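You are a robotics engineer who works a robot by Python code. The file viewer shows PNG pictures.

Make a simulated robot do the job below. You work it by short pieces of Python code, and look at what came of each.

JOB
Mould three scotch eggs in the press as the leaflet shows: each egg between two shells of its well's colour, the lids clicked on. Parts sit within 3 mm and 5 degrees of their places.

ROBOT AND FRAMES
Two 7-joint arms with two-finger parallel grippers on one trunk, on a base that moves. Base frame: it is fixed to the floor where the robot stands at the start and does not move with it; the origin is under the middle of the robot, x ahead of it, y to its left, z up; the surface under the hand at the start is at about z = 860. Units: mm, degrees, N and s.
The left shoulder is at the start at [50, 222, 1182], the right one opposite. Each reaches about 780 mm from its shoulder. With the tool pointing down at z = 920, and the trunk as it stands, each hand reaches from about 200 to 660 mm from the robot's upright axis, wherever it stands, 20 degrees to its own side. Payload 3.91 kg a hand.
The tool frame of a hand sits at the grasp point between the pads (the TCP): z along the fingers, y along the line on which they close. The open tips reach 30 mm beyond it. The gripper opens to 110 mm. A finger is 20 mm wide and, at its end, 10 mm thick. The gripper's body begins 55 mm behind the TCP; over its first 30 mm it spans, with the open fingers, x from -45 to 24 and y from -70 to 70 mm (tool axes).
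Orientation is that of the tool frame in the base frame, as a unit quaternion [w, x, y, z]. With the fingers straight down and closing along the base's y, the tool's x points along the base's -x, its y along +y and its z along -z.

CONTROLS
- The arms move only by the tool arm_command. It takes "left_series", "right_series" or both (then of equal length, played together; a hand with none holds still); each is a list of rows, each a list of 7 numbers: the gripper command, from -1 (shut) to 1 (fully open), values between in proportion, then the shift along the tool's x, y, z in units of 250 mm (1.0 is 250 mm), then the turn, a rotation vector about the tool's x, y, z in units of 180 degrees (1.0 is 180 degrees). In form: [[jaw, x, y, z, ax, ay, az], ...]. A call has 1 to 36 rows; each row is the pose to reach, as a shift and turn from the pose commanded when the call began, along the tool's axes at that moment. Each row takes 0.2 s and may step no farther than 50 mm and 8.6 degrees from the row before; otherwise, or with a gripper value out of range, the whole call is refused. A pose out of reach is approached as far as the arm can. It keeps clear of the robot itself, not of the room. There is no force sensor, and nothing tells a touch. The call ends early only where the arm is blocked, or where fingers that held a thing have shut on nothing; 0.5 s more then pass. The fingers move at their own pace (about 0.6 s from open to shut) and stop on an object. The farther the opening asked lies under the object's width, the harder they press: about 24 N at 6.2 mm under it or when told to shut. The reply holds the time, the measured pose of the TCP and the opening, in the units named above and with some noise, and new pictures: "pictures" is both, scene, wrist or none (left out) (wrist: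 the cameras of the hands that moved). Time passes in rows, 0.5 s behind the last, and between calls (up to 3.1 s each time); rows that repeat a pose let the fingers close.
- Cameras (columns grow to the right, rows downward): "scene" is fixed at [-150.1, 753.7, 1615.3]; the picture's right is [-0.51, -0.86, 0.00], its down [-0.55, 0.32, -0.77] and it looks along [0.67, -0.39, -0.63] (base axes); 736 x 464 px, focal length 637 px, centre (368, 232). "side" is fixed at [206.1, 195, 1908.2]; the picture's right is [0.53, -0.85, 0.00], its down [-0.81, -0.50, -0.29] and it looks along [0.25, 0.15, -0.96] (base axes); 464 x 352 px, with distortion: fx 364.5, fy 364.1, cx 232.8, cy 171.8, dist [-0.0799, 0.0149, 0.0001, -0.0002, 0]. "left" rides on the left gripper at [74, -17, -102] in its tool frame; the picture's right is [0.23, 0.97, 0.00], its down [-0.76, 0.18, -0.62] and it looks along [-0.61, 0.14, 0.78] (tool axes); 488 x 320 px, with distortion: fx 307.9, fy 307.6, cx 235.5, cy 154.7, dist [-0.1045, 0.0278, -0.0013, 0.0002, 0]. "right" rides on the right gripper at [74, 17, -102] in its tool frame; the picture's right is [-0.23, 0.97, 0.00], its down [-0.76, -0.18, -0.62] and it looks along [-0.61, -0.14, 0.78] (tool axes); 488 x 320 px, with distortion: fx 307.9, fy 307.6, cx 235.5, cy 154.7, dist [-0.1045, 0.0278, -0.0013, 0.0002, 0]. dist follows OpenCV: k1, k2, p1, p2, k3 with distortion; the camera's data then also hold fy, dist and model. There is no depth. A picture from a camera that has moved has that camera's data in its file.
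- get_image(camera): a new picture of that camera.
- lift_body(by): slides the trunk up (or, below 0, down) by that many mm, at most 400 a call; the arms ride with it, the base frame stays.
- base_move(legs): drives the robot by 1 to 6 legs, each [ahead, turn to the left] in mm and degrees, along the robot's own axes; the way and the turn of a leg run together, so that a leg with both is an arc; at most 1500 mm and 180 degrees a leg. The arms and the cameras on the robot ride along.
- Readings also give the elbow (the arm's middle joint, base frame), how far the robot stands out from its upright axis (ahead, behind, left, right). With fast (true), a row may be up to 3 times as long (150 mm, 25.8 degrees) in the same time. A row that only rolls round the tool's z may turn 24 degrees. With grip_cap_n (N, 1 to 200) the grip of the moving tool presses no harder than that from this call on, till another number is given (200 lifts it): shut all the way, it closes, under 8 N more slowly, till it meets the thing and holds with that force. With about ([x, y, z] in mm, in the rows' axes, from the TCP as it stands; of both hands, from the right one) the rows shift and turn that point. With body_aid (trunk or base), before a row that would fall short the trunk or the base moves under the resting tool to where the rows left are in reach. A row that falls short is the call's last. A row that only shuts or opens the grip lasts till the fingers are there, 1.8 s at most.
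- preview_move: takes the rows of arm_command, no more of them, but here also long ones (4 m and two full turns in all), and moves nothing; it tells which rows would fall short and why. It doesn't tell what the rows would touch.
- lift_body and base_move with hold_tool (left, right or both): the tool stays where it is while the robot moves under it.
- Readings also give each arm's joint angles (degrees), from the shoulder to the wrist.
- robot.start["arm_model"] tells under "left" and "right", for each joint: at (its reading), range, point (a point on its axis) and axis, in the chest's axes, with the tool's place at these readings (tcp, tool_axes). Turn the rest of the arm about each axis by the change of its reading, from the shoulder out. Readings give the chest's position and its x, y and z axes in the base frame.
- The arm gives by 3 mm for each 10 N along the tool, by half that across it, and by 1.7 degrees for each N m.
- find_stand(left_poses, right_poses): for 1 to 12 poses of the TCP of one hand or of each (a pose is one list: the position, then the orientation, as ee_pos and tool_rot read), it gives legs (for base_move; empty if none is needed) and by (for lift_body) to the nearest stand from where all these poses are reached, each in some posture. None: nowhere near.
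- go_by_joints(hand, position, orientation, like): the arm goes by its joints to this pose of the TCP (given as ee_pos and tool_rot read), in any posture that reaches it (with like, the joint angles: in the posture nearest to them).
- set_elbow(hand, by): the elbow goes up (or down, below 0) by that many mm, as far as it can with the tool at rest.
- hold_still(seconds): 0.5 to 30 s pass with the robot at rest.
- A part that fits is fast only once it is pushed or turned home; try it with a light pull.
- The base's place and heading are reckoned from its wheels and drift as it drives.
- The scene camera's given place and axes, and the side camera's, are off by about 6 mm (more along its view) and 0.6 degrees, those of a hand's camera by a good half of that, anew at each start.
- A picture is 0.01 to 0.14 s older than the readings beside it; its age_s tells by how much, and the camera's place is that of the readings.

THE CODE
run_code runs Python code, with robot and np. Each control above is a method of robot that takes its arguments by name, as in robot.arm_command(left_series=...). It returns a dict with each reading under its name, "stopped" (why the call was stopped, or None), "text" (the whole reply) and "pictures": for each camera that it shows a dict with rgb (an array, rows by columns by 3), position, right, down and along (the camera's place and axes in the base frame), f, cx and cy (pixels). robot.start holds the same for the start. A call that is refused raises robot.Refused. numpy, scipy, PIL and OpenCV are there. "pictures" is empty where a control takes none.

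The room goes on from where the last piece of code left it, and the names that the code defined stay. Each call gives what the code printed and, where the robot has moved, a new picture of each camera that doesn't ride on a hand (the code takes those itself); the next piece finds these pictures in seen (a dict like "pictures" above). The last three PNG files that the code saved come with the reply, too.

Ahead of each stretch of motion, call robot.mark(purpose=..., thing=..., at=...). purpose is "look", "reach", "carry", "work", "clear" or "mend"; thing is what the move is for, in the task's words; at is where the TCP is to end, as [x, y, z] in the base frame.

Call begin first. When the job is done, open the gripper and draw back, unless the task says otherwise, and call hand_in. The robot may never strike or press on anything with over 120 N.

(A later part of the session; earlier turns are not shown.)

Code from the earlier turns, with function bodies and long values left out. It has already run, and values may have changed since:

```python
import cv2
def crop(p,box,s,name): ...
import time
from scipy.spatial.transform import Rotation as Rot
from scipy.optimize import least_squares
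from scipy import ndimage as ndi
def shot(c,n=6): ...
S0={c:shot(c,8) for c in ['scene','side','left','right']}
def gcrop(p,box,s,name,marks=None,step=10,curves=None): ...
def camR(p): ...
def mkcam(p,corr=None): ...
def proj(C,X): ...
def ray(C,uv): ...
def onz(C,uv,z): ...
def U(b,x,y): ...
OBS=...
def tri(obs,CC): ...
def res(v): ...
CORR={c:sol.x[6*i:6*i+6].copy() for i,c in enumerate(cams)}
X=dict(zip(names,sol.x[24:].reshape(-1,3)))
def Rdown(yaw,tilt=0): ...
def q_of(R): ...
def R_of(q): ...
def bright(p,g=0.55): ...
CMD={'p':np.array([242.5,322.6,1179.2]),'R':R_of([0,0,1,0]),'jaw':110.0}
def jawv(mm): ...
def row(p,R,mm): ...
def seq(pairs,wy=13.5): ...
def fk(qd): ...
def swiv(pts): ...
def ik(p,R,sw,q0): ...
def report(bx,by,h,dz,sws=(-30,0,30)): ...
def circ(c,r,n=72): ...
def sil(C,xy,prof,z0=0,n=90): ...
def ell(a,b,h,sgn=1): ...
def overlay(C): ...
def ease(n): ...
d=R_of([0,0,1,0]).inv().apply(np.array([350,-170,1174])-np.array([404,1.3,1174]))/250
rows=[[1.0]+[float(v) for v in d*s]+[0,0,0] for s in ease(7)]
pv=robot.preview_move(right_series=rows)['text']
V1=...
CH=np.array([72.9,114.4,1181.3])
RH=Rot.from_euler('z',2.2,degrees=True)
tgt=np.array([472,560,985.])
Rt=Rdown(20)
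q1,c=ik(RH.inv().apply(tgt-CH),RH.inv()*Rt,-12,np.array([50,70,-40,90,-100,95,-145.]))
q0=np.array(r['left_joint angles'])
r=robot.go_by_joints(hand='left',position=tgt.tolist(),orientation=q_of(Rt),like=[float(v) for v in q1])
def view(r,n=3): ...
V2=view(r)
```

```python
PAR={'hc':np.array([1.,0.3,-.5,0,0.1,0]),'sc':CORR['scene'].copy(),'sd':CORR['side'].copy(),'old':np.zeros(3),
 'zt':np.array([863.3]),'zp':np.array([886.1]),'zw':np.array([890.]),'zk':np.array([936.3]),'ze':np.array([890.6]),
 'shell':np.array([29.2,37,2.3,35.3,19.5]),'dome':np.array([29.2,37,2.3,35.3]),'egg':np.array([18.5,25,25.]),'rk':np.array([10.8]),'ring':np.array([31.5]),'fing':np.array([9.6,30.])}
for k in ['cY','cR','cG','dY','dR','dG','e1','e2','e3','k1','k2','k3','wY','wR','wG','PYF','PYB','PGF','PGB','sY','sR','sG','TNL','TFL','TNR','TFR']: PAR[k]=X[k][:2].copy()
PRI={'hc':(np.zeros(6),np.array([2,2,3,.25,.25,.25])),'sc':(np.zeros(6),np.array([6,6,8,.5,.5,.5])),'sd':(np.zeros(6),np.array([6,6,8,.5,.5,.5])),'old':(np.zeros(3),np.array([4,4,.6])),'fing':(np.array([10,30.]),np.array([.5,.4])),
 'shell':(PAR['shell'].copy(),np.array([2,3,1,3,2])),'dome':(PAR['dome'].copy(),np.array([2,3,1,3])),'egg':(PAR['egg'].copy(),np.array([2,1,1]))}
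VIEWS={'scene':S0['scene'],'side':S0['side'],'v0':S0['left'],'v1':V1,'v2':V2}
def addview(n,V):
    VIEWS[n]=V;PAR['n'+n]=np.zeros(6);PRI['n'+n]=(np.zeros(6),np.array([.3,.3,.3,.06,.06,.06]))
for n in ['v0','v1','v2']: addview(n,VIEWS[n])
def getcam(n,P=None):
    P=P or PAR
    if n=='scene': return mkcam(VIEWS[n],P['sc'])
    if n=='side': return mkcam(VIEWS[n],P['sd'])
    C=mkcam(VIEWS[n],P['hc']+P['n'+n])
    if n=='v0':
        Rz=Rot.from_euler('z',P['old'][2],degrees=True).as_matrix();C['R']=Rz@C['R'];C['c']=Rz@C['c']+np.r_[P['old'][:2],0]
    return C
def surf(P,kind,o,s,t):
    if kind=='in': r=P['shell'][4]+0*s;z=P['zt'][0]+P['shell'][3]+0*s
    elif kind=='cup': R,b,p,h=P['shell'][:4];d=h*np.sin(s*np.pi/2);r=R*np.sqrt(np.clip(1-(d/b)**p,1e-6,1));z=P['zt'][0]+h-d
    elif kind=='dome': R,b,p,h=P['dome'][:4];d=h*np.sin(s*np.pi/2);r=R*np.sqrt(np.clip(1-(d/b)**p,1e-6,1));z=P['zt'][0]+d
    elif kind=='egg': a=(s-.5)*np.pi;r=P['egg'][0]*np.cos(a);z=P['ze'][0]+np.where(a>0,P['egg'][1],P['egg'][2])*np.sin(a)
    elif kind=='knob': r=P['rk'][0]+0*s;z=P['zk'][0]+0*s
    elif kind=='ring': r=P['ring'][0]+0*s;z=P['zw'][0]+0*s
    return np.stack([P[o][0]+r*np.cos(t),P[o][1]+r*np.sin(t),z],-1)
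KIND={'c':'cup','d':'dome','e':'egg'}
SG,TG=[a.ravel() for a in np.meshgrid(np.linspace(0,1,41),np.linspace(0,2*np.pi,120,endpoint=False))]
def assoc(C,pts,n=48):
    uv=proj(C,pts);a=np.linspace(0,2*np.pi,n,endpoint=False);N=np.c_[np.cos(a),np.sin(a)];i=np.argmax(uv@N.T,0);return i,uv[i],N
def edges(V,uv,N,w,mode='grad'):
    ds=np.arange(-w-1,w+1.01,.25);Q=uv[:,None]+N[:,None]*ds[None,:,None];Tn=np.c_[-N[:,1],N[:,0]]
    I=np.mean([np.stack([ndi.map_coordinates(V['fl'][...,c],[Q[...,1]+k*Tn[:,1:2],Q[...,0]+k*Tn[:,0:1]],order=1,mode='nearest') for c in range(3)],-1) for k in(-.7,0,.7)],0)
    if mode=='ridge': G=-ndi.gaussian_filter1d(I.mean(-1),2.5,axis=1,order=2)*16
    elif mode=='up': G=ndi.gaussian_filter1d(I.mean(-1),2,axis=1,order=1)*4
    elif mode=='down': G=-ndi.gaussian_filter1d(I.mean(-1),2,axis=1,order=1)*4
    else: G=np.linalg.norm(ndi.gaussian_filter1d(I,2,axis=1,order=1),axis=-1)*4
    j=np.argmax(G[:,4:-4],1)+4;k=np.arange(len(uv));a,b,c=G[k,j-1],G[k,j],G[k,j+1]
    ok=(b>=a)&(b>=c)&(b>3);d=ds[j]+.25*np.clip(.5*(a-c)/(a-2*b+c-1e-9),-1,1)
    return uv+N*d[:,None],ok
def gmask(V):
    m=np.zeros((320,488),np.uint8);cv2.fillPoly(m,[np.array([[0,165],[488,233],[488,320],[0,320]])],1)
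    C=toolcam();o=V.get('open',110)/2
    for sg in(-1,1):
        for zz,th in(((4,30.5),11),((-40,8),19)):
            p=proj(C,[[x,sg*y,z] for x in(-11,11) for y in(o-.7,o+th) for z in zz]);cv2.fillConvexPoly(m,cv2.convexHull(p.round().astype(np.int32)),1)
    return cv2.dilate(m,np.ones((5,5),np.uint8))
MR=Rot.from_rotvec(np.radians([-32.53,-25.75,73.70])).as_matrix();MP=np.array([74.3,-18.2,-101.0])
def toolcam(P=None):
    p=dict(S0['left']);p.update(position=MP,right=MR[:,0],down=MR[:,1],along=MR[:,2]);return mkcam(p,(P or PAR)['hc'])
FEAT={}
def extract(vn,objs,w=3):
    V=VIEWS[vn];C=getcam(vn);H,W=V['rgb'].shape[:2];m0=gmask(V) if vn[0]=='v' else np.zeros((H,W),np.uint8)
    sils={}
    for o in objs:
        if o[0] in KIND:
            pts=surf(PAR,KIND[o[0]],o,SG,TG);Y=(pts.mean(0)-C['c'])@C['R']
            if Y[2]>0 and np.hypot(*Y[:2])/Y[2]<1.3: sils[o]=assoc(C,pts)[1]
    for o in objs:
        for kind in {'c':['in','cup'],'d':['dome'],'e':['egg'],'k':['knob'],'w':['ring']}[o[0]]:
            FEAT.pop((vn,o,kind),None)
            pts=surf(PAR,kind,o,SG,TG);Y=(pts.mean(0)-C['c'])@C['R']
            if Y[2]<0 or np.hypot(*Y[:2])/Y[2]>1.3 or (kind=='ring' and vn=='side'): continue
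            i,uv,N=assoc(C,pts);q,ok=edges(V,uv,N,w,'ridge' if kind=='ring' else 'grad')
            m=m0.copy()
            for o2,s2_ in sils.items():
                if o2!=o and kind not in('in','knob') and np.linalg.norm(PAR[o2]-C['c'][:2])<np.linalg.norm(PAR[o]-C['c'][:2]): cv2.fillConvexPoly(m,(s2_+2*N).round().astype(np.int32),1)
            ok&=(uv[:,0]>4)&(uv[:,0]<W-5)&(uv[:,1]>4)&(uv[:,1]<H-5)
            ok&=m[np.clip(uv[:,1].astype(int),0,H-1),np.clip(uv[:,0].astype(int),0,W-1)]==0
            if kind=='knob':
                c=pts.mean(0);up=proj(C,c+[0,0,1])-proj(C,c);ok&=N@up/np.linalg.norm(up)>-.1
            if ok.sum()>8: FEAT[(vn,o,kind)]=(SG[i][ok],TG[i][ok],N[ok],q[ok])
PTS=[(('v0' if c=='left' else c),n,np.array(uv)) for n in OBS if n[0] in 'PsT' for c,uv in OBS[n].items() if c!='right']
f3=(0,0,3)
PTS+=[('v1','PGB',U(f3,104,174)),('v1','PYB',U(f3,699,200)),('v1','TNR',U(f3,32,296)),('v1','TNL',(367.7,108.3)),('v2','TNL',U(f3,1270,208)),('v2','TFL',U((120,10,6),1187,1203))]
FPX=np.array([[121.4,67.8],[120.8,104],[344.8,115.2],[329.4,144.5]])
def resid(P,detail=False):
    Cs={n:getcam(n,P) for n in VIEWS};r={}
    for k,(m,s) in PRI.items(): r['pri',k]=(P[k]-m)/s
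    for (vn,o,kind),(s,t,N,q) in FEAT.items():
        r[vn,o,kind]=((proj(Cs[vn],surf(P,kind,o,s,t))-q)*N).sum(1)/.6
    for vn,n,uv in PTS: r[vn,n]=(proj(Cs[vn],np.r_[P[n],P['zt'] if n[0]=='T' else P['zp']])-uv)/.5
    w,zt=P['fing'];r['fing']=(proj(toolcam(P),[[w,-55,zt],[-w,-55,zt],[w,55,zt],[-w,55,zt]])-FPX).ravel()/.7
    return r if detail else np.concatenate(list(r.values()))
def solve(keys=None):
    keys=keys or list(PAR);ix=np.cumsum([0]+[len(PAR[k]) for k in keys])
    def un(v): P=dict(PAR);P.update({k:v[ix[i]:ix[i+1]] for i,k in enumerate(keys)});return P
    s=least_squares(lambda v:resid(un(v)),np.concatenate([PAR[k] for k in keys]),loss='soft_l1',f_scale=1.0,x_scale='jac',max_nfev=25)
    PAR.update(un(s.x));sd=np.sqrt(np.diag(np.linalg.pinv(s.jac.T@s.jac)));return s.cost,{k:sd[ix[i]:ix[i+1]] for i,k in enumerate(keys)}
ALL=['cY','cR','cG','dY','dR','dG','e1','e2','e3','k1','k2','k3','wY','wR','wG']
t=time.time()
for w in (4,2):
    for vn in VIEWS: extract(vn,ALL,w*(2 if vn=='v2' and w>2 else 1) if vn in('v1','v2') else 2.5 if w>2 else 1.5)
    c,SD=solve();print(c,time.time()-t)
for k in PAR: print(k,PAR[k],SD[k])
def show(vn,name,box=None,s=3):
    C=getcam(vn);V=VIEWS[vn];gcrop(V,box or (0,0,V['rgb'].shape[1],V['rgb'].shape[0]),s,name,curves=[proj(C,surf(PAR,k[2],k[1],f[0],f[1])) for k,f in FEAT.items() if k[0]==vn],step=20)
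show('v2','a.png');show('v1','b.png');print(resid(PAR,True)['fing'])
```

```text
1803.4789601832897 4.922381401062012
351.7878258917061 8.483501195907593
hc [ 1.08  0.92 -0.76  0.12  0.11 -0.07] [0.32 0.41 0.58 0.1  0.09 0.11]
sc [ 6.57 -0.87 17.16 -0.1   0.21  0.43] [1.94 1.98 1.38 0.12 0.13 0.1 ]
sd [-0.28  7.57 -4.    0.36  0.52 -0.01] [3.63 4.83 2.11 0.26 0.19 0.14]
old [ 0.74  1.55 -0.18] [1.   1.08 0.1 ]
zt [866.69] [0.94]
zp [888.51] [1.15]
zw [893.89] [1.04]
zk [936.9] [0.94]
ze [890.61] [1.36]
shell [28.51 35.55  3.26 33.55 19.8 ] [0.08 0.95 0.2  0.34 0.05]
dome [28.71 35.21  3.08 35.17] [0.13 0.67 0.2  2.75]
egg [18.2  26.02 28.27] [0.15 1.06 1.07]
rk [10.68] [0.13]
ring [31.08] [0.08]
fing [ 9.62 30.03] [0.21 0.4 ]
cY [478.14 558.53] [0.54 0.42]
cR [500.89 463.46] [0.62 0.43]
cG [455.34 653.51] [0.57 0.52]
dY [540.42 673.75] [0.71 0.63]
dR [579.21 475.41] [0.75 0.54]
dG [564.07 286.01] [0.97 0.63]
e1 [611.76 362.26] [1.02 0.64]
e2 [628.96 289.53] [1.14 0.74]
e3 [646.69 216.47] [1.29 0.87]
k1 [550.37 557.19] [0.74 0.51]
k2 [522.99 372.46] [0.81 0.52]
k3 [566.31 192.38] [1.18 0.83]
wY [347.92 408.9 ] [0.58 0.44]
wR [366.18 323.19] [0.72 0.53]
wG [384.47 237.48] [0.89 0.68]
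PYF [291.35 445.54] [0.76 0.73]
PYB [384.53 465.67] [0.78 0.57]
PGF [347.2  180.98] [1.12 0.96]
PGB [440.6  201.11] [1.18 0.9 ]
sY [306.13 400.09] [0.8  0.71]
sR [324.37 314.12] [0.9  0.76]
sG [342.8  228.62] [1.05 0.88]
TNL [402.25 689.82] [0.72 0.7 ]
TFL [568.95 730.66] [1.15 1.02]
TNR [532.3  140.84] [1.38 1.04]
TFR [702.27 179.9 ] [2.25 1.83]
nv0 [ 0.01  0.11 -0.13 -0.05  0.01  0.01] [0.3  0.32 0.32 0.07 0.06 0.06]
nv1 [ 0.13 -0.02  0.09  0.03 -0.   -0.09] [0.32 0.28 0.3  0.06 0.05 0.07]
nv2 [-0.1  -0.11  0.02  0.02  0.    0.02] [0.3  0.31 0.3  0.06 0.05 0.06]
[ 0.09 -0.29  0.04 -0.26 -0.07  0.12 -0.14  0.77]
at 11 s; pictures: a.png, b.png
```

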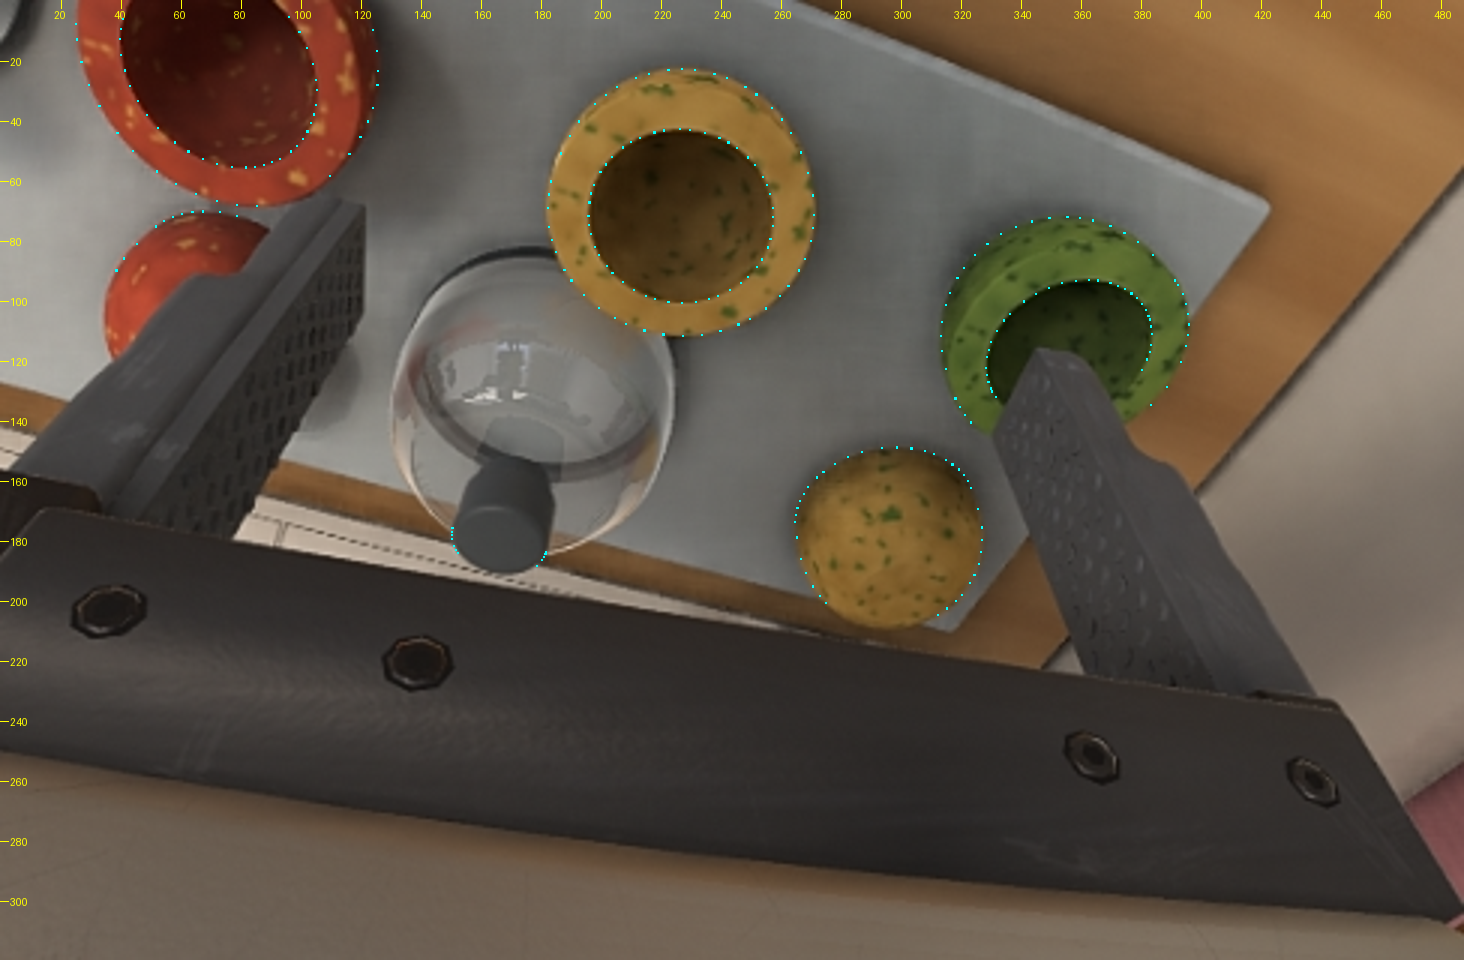

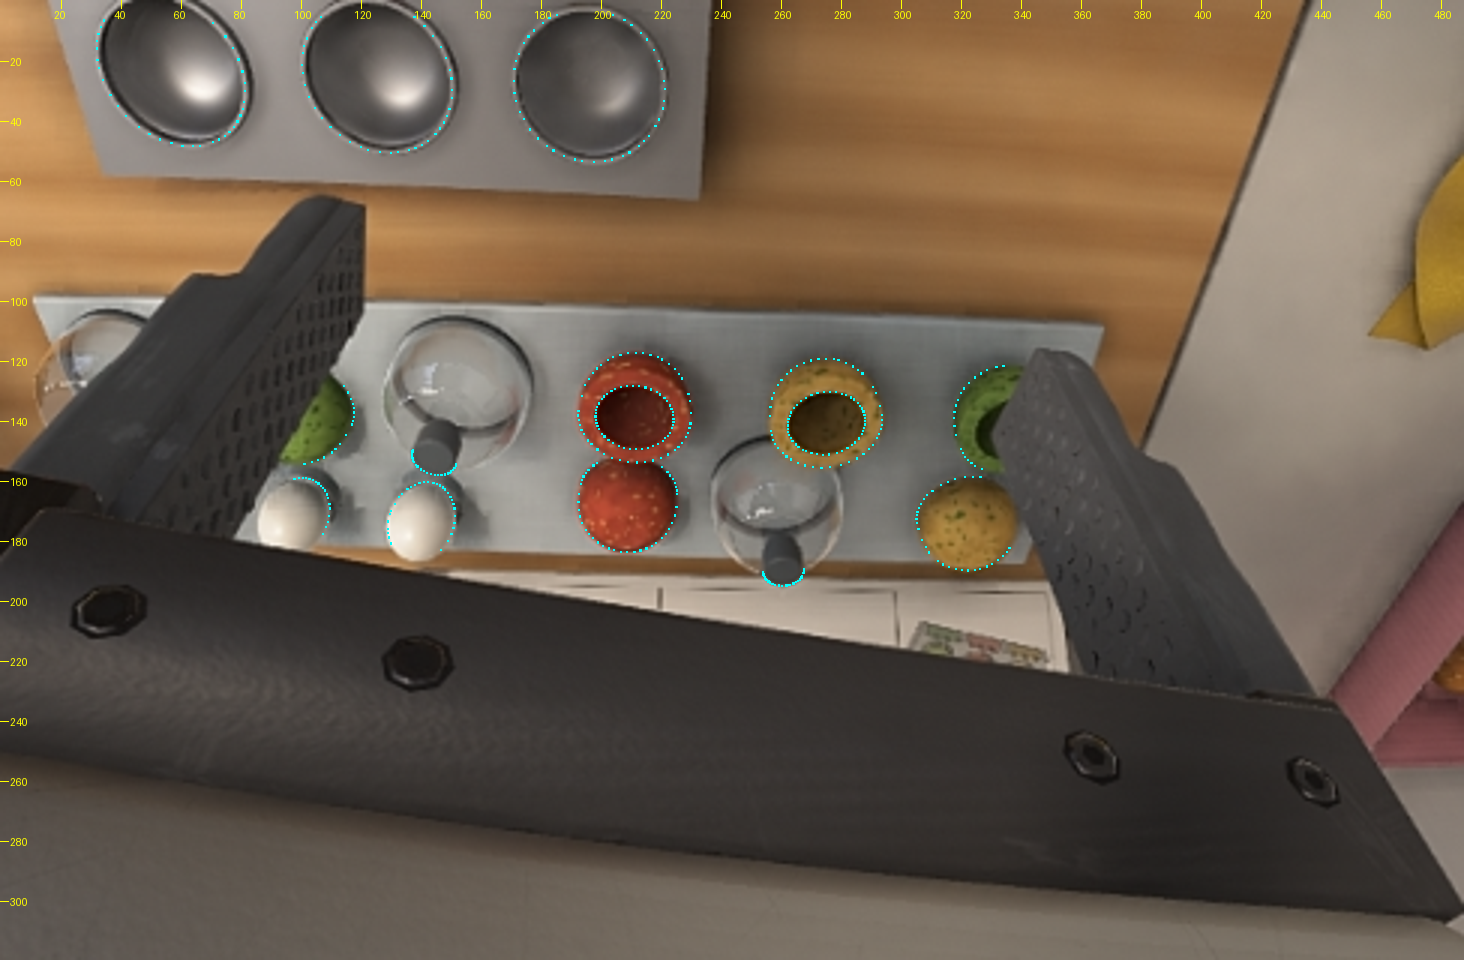

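```python
from scipy.spatial.transform import Slerp
LOG=[]
def send(poses,cap=None,check=True):
    rows=[row(p,R,j) for p,R,j in poses]
    if check:
        pv=robot.preview_move(left_series=rows)['text']
        if 'fall short' in pv: raise RuntimeError(pv)
    kw={} if cap is None else {'grip_cap_n':cap}
    r=robot.arm_command(left_series=rows,**kw)
    CMD.update(p=np.array(poses[-1][0],float),R=poses[-1][1],jaw=poses[-1][2])
    V=view(r);LOG.append(V)
    Rc=Rot.from_matrix(camR(V)@MR.T);pc=V['position']-Rc.apply(MP)
    print('t',r['time'],'rows',len(rows),'stopped',r['stopped'],'cmd',CMD['p'],'err',V['tcp']-CMD['p'],'camerr',pc-CMD['p'],'rot',np.degrees((Rc*CMD['R'].inv()).as_rotvec()),'open',r['left_opening'],'q',r['left_joint angles'],'elb',r['left_elbow'],'ch',r['chest position'][2])
    if r['stopped']: raise RuntimeError(r['text'])
    return V
def line(p,R=None,jaw=None,n=5,start=None,jn=None):
    p0,R0,j0=start or (CMD['p'],CMD['R'],CMD['jaw']);R=R0 if R is None else R;jaw=j0 if jaw is None else jaw
    sl=Slerp([0,1],Rot.concatenate([R0,R]))
    return [(p0+(np.array(p,float)-p0)*s,sl(s),jaw) for s in ease(n)]
g=np.r_[PAR['cY'],923.2]
ps=line(g,Rdown(20),72,6)
V3=send(ps)
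addview('v3',V3)
for w in (5,2):
    extract('v3',ALL,w);c,SD=solve();print(c)
for k in ['hc','zt','zp','zw','zk','shell','dome','cY','cR','cG','wY','nv2','nv3']: print(k,PAR[k],SD[k])
show('v3','a.png')
```

```text
t 12.0 rows 6 stopped None cmd [478.14 558.53 923.2 ] err [ 1.16 -0.53  0.5 ] camerr [ 0.63  0.23 -0.06] rot [ 0.15  0.25 -0.29] open 72.0 q [48.1, 70.6, -50.3, 93.3, -102.8, 90.5, -144.4] elb [194.8, 618.3, 1117.0] ch 1181.7
459.2910842694154
388.47208393489495
hc [ 0.98  0.76 -0.78  0.06  0.15 -0.13] [0.29 0.4  0.58 0.08 0.09 0.11]
zt [866.12] [0.98]
zp [887.86] [1.16]
zw [893.26] [1.05]
zk [936.44] [0.96]
shell [28.6  35.44  3.31 33.58 19.86] [0.07 0.66 0.14 0.34 0.05]
dome [28.76 35.25  3.1  35.16] [0.13 0.68 0.2  2.75]
cY [478.68 559.05] [0.51 0.38]
cR [501.47 463.9 ] [0.59 0.36]
cG [455.82 654.29] [0.52 0.5 ]
wY [348.25 409.1 ] [0.55 0.42]
nv2 [ 0.02  0.09  0.47 -0.01  0.01  0.06] [0.24 0.26 0.42 0.05 0.05 0.06]
nv3 [-0.18 -0.2  -0.34  0.02 -0.01 -0.05] [0.27 0.29 0.47 0.06 0.05 0.06]
at 12 s; pictures: scene, side, a.png
```

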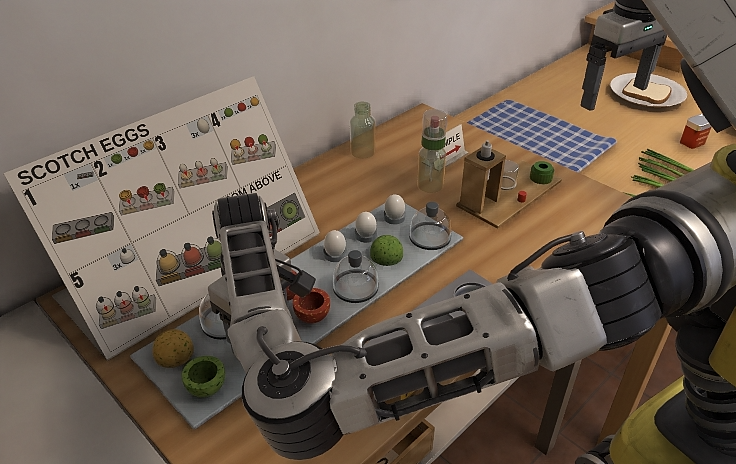

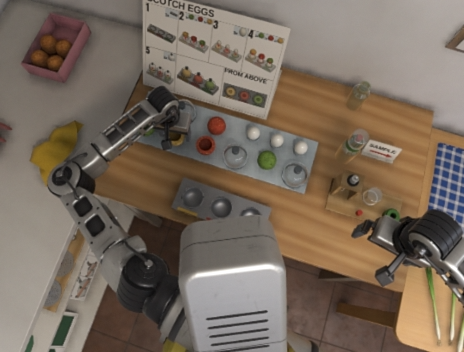

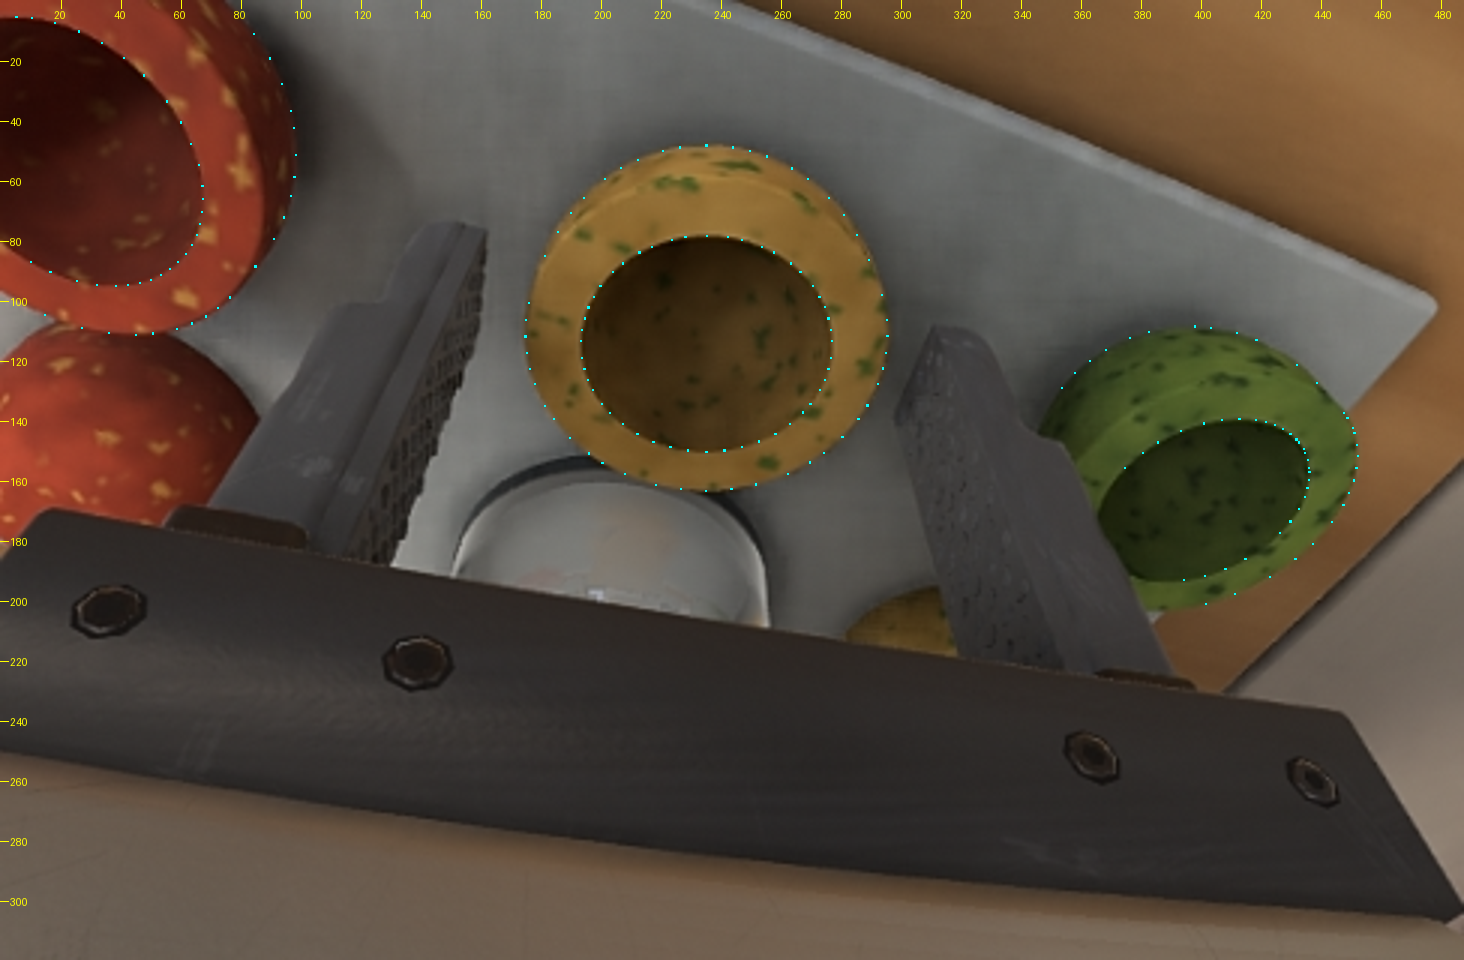

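```python
def local(kind,s,t):
    P=dict(PAR);P['_']=np.zeros(2);z={'in':PAR['zt'][0]+PAR['shell'][3],'cup':PAR['zt'][0]+PAR['shell'][3],'dome':PAR['zt'][0],'egg':PAR['ze'][0],'knob':PAR['zk'][0],'ring':PAR['zw'][0]}[kind]
    return surf(P,kind,'_',s,t)-[0,0,z]
def wcam(V): return mkcam(V,PAR['hc'])
def handcam():
    C=toolcam();F=np.diag([-1.,1,-1]);C['R']=F@C['R'];C['c']=F@C['c'];return C
def fitobj(V,C,kinds,c0,ws=(8,4,2),st=30,sz=30,mask=None,name=None,hand=True,quiet=False):
    v=np.r_[c0,0,0].astype(float);v0=v.copy();H,W=V['rgb'].shape[:2];m=gmask(V) if hand else np.zeros((H,W),np.uint8)
    if mask is not None: m=m|mask
    tf=lambda v,L:v[:3]+Rot.from_rotvec(np.radians([v[3],v[4],0])).apply(L)
    for w in ws:
        Ls,Ns,Qs=[],[],[]
        for kind in kinds:
            L=local(kind,SG,TG);i,uv,N=assoc(C,tf(v,L),72);q,ok=edges(V,uv,N,w,'ridge' if kind=='ring' else 'up' if kind=='in' else 'grad')
            ok&=(uv[:,0]>4)&(uv[:,0]<W-5)&(uv[:,1]>4)&(uv[:,1]<H-5)
            ok&=m[np.clip(uv[:,1].astype(int),0,H-1),np.clip(uv[:,0].astype(int),0,W-1)]==0
            Ls.append(L[i][ok]);Ns.append(N[ok]);Qs.append(q[ok])
        L,N,Q=map(np.vstack,(Ls,Ns,Qs))
        s=least_squares(lambda v:np.r_[((proj(C,tf(v,L))-Q)*N).sum(1)/.5,v[3:]/st,(v[2]-v0[2])/sz],v,loss='soft_l1' if w>2 else 'cauchy');v=s.x
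    sd=np.sqrt(np.diag(np.linalg.pinv(s.jac.T@s.jac)))
    if not quiet: print(kinds,'fit',v,'sd',sd,'n',len(L),'med',np.median(abs(s.fun))*.5)
    if name: gcrop(V,(0,0,W,H),3,name,curves=[proj(C,tf(v,L))],step=20)
    fitobj.curve=proj(C,tf(v,L))
    return v
fitobj(V3,handcam(),['in','cup'],[0,0,-23.5])
def grip(cap,jaw=0): return send([(CMD['p'],CMD['R'],jaw)],cap=cap,check=False)
V4=grip(10)
h=fitobj(V4,handcam(),['in','cup'],[0,0,-23.5],name='a.png')
```

```text
['in', 'cup'] fit [  0.33   0.49 -23.31  -0.56   0.04] sd [0.09 0.04 0.17 0.33 0.25] n 141 med 0.14801431268235893
t 13.2 rows 1 stopped None cmd [478.14 558.53 923.2 ] err [ 0.76 -0.23  0.5 ] camerr [ 0.23  0.01 -0.05] rot [-0.14 -0.31 -0.3 ] open 57.2 q [47.8, 71.0, -50.1, 93.5, -102.6, 89.8, -144.5] elb [198.3, 615.9, 1118.7] ch 1181.7
['in', 'cup'] fit [  0.51   0.26 -23.26  -0.02   0.43] sd [0.09 0.05 0.19 0.33 0.25] n 120 med 0.11057830016384332
at 13 s; pictures: scene, side, a.png
```

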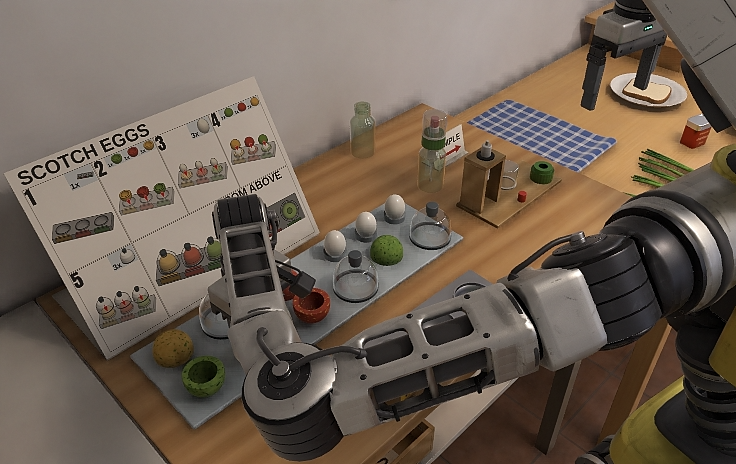

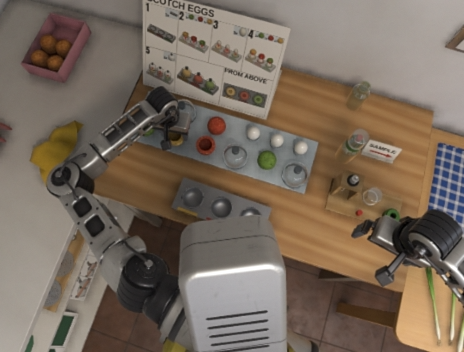

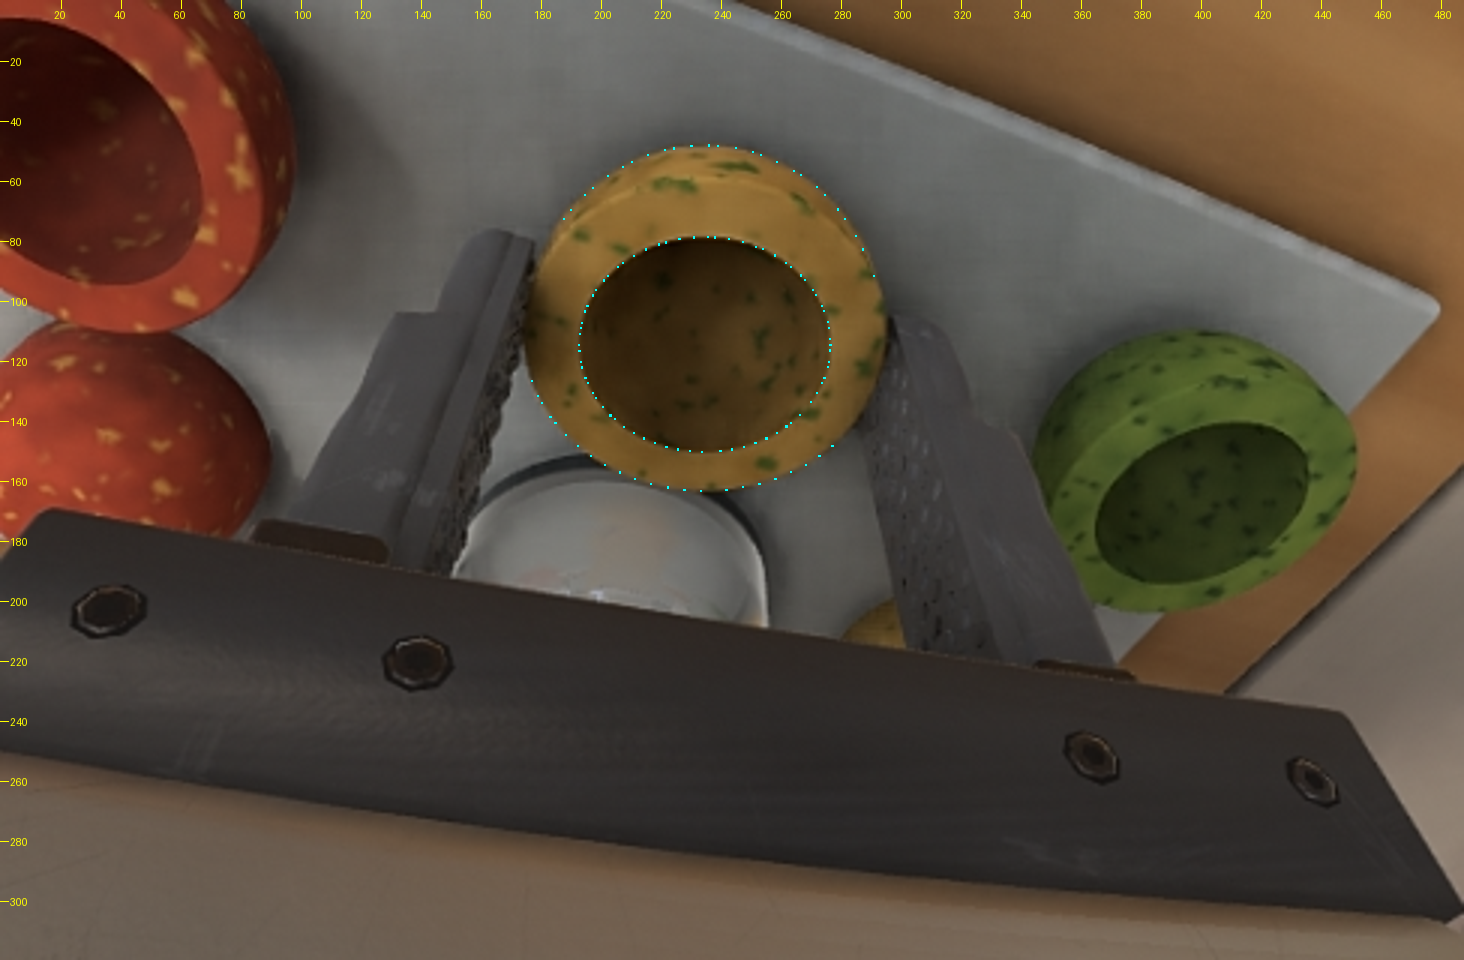

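```python
def curve(pts,rad=35):
    pts=[np.array(p,float) for p in pts];pts=[pts[0]]+[b for a,b in zip(pts,pts[1:]) if np.linalg.norm(b-a)>.01];out=[pts[0]]
    for i in range(1,len(pts)-1):
        a,b,c=pts[i-1:i+2];la,lc=np.linalg.norm(a-b),np.linalg.norm(c-b)
        r_=rad[i-1] if hasattr(rad,'__len__') else rad
        A=b+(a-b)*min(r_/la,1 if i==1 else .5);Cc=b+(c-b)*min(r_/lc,1 if i==len(pts)-2 else .5)
        for t in np.linspace(0,1,15): out.append((1-t)**2*A+2*t*(1-t)*b+t*t*Cc)
    out.append(pts[-1]);return np.array(out)
def path(way,R=None,jaw=None,vmax=45,acc=14,rad=35,jat=0.0,start=None,dec=None):
    p0,R0,j0=start or (CMD['p'],CMD['R'],CMD['jaw']);R=R0 if R is None else R;jaw=j0 if jaw is None else jaw;dec=dec or acc
    Pc=curve([p0]+list(way),rad);s=np.r_[0,np.cumsum(np.linalg.norm(np.diff(Pc,axis=0),axis=1))];L=s[-1]
    hs=np.r_[0,np.cumsum(np.linalg.norm(np.diff(Pc[:,:2],axis=0),axis=1))];hs=hs/hs[-1] if hs[-1]>20 else s/L
    ang=np.degrees((R0.inv()*R).magnitude());sl=Slerp([0,1],Rot.concatenate([R0,R]))
    for n in range(2,60):
        k=np.arange(n);v=np.minimum(vmax,np.minimum((k+.5)*acc,(n-k-.5)*dec))
        if v.sum()<L: continue
        d=np.cumsum(v)*L/v.sum();f=np.clip(np.interp(d,s,hs),0,1)
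        if np.diff(np.r_[0,f]).max()*ang<8.3: break
    return [(np.array([np.interp(x,s,Pc[:,i]) for i in range(3)]),sl(ff),jaw if x/L>=jat else j0) for x,ff in zip(d,f)]
def up(p,z): return np.array([p[0],p[1],z],float)
def mark(pu,th,at): robot.mark(purpose=pu,thing=th,at=[round(float(v),1) for v in at])
mark('carry','yellow lower shell',up(PAR['wY'],925))
V5=send(path([up(CMD['p'],975),up(PAR['wY'],975),up(PAR['wY'],958)],rad=25))
h=fitobj(V5,handcam(),['in','cup'],h[:3])
C=wcam(V5)
gcrop(V5,(0,0,488,320),3,'a.png',curves=[proj(C,circ(up(PAR[k],PAR['zw'][0]),31.1)) for k in('wY','wR')],step=20)
```

```text
t 15.5 rows 9 stopped None cmd [348.25 409.1  958.  ] err [-0.75 -1.3  -0.3 ] camerr [ 0.45 -0.56 -0.93] rot [-0.18 -0.09 -0.33] open 57.1 q [43.5, 79.3, -49.6, 138.2, -99.4, 91.8, -106.5] elb [163.0, 629.4, 1141.8] ch 1181.7
['in', 'cup'] fit [  0.46   0.24 -23.14   0.07   0.67] sd [0.1  0.05 0.19 0.32 0.25] n 121 med 0.11906733675562328
at 15 s; pictures: scene, side, a.png
```

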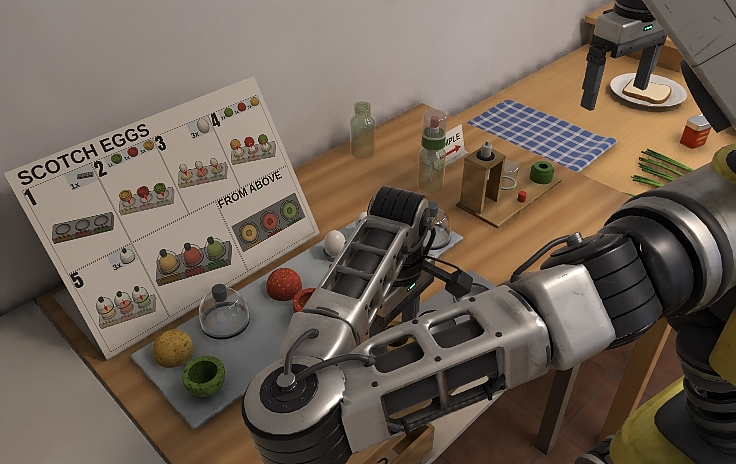

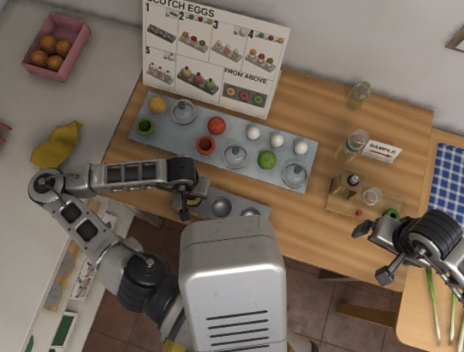

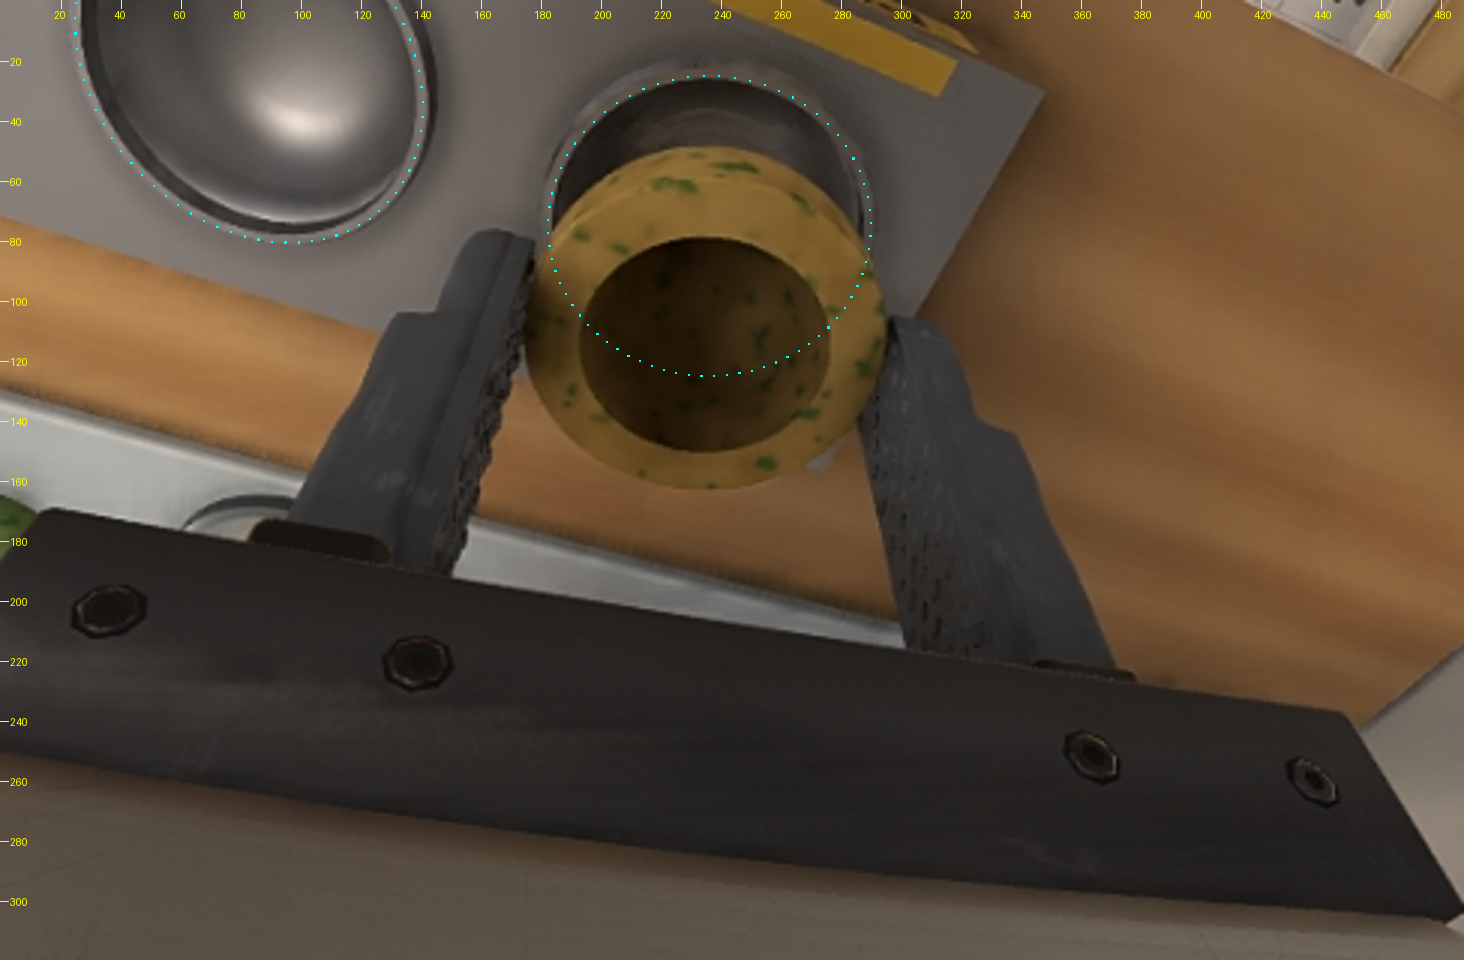

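```python
_gm=gmask
def gmask(V):
    m=_gm(V)
    return m|V['mask'] if 'mask' in V else m
def heldmask(kind,h,extra=3):
    m=np.zeros((320,488),np.uint8);i,uv,N=assoc(handcam(),h[:3]+local(kind,SG,TG));cv2.fillConvexPoly(m,(uv+extra*N).round().astype(np.int32),1);return m
W5=dict(V5);W5['mask']=heldmask('cup',h)
addview('v5',W5)
for n in ['v2','v3','v5']: PRI['n'+n]=(np.zeros(6),np.array([.4,.4,.4,.12,.12,.12]))
PTS+=[('v5','PYF',U(f3,1046,92)),('v5','PYB',U(f3,823,471))]
for w in (2.5,1.5):
    extract('v5',['wY','wR'],w);c,SD=solve();print(c)
for k in ['hc','zt','zp','zw','ring','shell','cY','wY','wR','wG','nv5']: print(k,PAR[k],SD[k])
C=getcam('v5')
gcrop(bright(V5,.7),(15,0,305,100),5,'a.png',curves=[proj(C,circ(up(PAR[k],z),r_)) for k in('wY','wR') for z,r_ in((PAR['zw'][0],30.1),(PAR['zw'][0],32.1),(PAR['zp'][0],32.1))])
gcrop(bright(V5,.7),(15,0,305,100),5,'b.png')
```

```text
408.31837332143095
404.9304164353987
hc [ 0.92  0.78 -0.77  0.07  0.17 -0.11] [0.3  0.4  0.58 0.09 0.09 0.11]
zt [865.79] [0.89]
zp [887.33] [0.98]
zw [892.57] [0.89]
ring [31.14] [0.07]
shell [28.62 35.49  3.31 33.57 19.87] [0.07 0.66 0.14 0.34 0.04]
cY [478.83 559.09] [0.51 0.4 ]
wY [348.46 409.15] [0.5  0.38]
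wR [366.54 323.11] [0.62 0.43]
wG [384.96 237.18] [0.77 0.53]
nv5 [-0.05  0.08 -0.51 -0.01  0.13 -0.3 ] [0.36 0.34 0.49 0.1  0.13 0.15]
at 15 s; pictures: a.png, b.png
```

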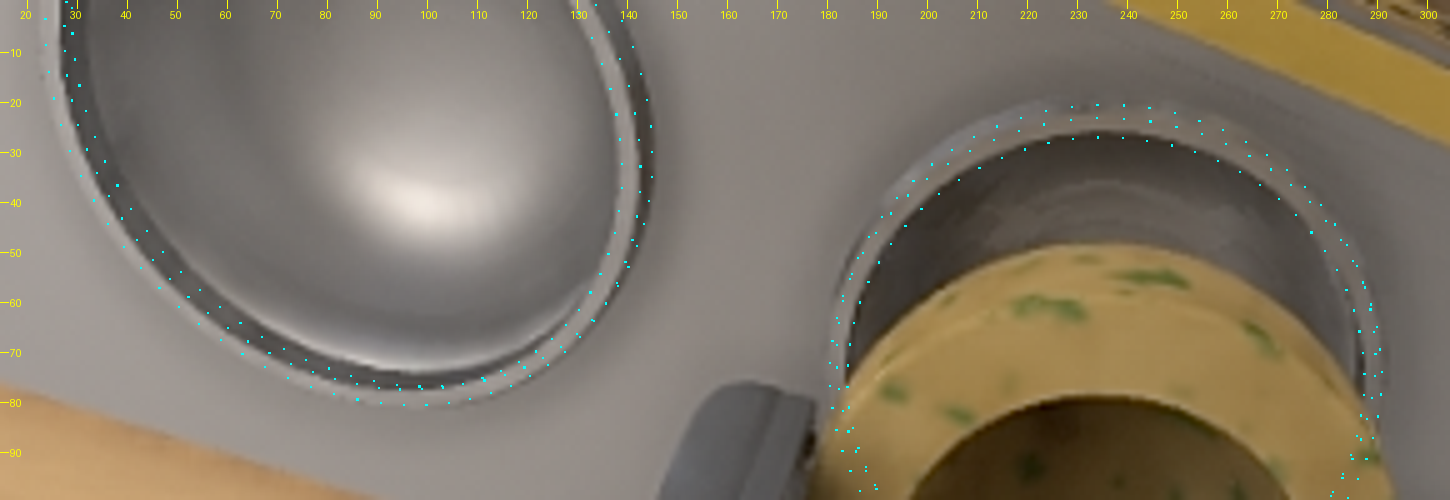

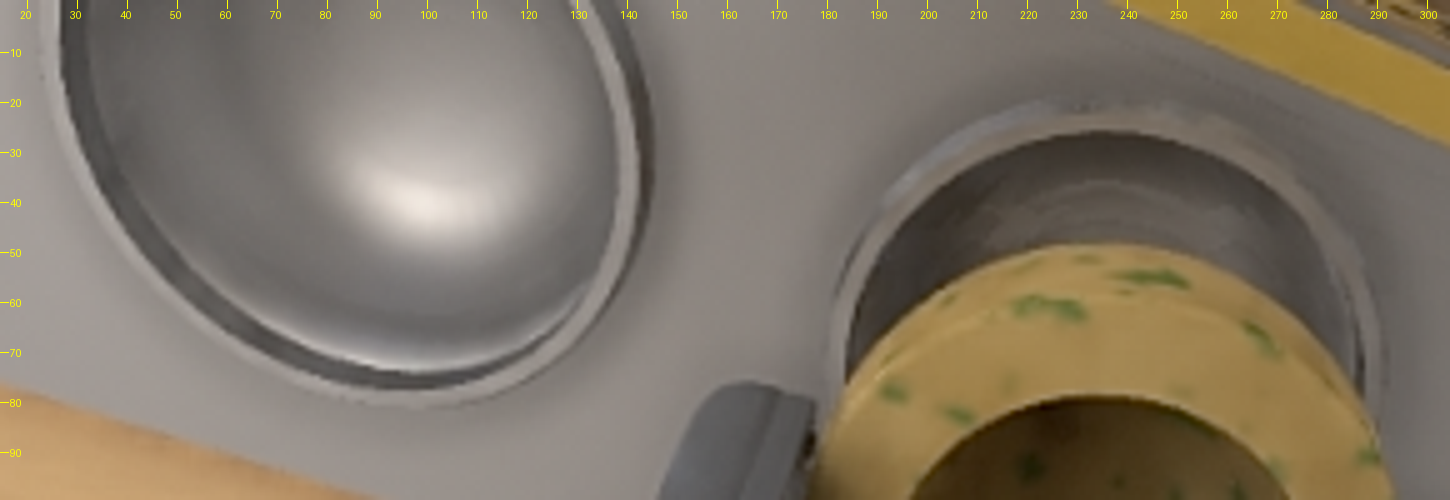

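```python
def inhand(C,Xw):
    H=handcam();return H['c']+((np.asarray(Xw,float)-C['c'])@C['R'])@H['R'].T
def yawR(): return CMD['R']*Rot.from_matrix(np.diag([-1.,1,-1]))
wh=inhand(getcam('v5'),up(PAR['wY'],PAR['zw'][0]));print(wh)
d=yawR().apply([wh[0]-h[0],wh[1]-h[1],wh[2]+30.8]);print(d)
V6=send(line(CMD['p']+d,n=6))
h=fitobj(V6,handcam(),['in','cup'],h[:3]);fitobj(V6,wcam(V6),['in','cup'],CMD['p']+h[:3])
C=wcam(V6)
gcrop(bright(V6,.7),(0,0,488,220),3,'a.png',curves=[proj(C,circ(up(PAR[k],PAR['zw'][0]),31.1)) for k in('wY','wR')],step=20)
```

```text
[  0.19   0.83 -64.96]
[ -0.45   0.47 -34.16]
t 16.8 rows 6 stopped None cmd [347.8  409.56 923.84] err [-1.2  -0.36  2.46] camerr [0.19 0.37 1.16] rot [ 0.06 -0.13 -0.35] open 57.1 q [39.1, 78.6, -52.9, 136.9, -105.8, 87.5, -106.9] elb [161.6, 628.6, 1131.4] ch 1181.8
['in', 'cup'] fit [  0.13   0.17 -22.55   0.03   1.35] sd [0.11 0.06 0.22 0.34 0.26] n 119 med 0.18430469234741412
['in', 'cup'] fit [348.11 410.17 902.39  -0.45   1.04] sd [0.09 0.07 0.2  0.31 0.27] n 121 med 0.16545702874210916
at 17 s; pictures: scene, side, a.png
```

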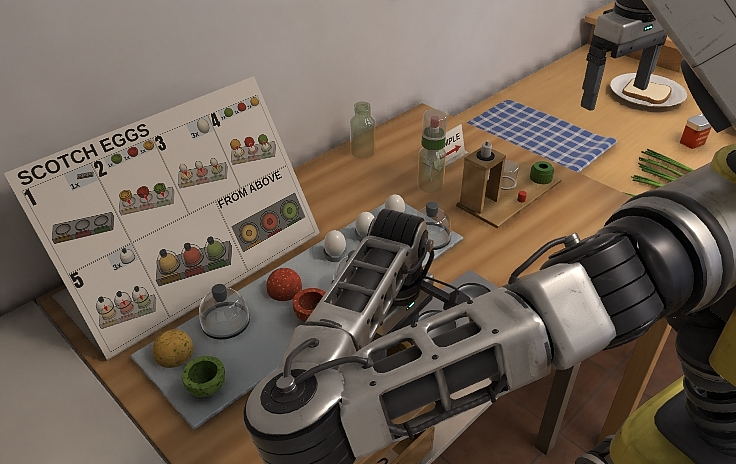

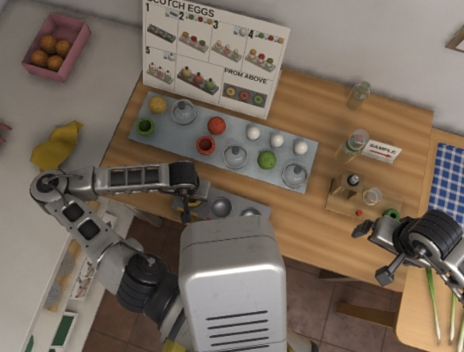

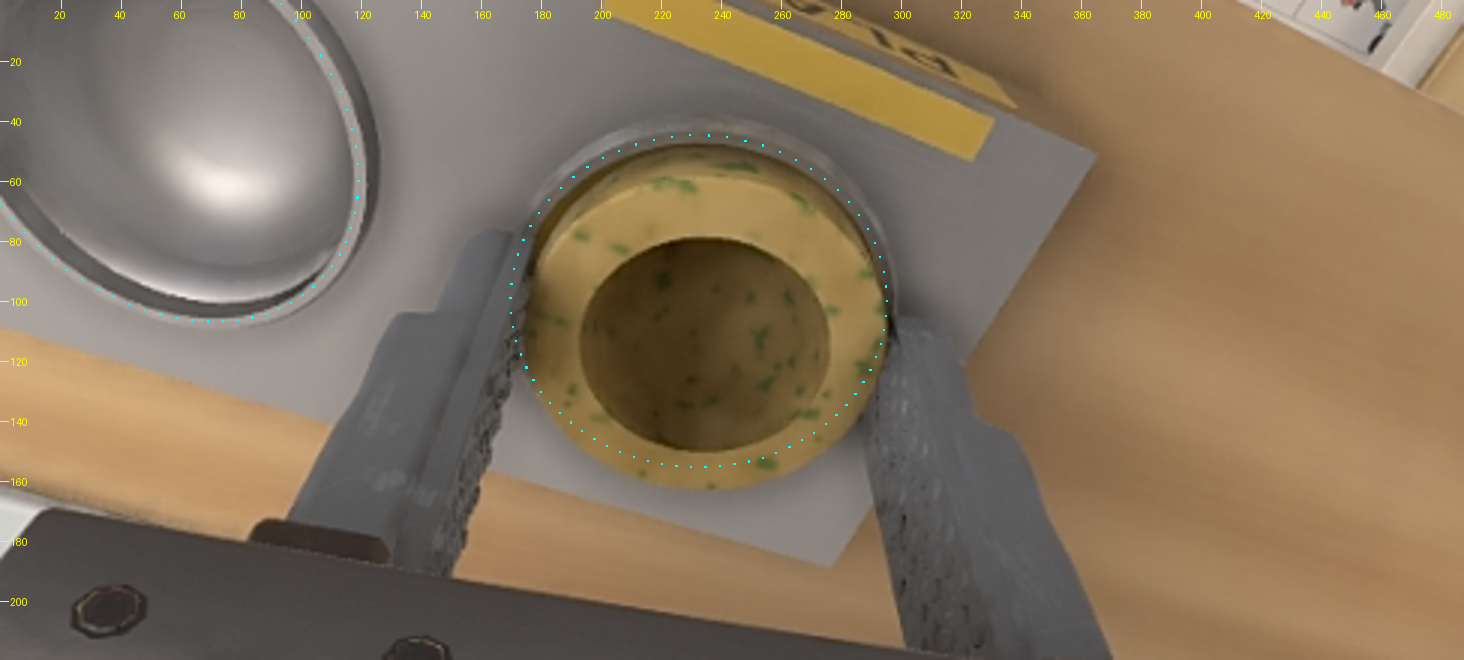

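```python
mark('clear','yellow lower shell',CMD['p'])
V7=grip(None,70)
fitobj(V7,handcam(),['in','cup'],h[:3]);fitobj(V7,wcam(V7),['in'],CMD['p']+h[:3]);fitobj(V7,wcam(V7),['in','cup'],CMD['p']+h[:3])
C=wcam(V7)
gcrop(bright(V7,.7),(0,0,488,220),3,'a.png',curves=[proj(C,circ(up(PAR[k],PAR['zw'][0]),31.1)) for k in('wY','wR')],step=20)
```

```text
t 17.4 rows 1 stopped None cmd [347.8  409.56 923.84] err [ 0.9  -0.56 -0.24] camerr [-0.12 -0.09  0.  ] rot [ 0.06 -0.09 -0.31] open 70.0 q [39.0, 78.5, -53.0, 136.8, -106.0, 87.4, -106.9] elb [161.7, 627.6, 1130.7] ch 1181.7
['in', 'cup'] fit [  0.45   0.38 -23.63  -0.39   0.61] sd [0.1  0.05 0.19 0.3  0.26] n 141 med 0.1476567874227661
['in'] fit [348.06 410.06 900.17  -0.1    0.08] sd [0.16 0.11 0.33 0.44 0.44] n 70 med 0.06972265805534905
['in', 'cup'] fit [348.02 410.03 900.18  -0.5    0.3 ] sd [0.09 0.07 0.2  0.29 0.27] n 140 med 0.1549300448092622
at 17 s; pictures: scene, side, a.png
```

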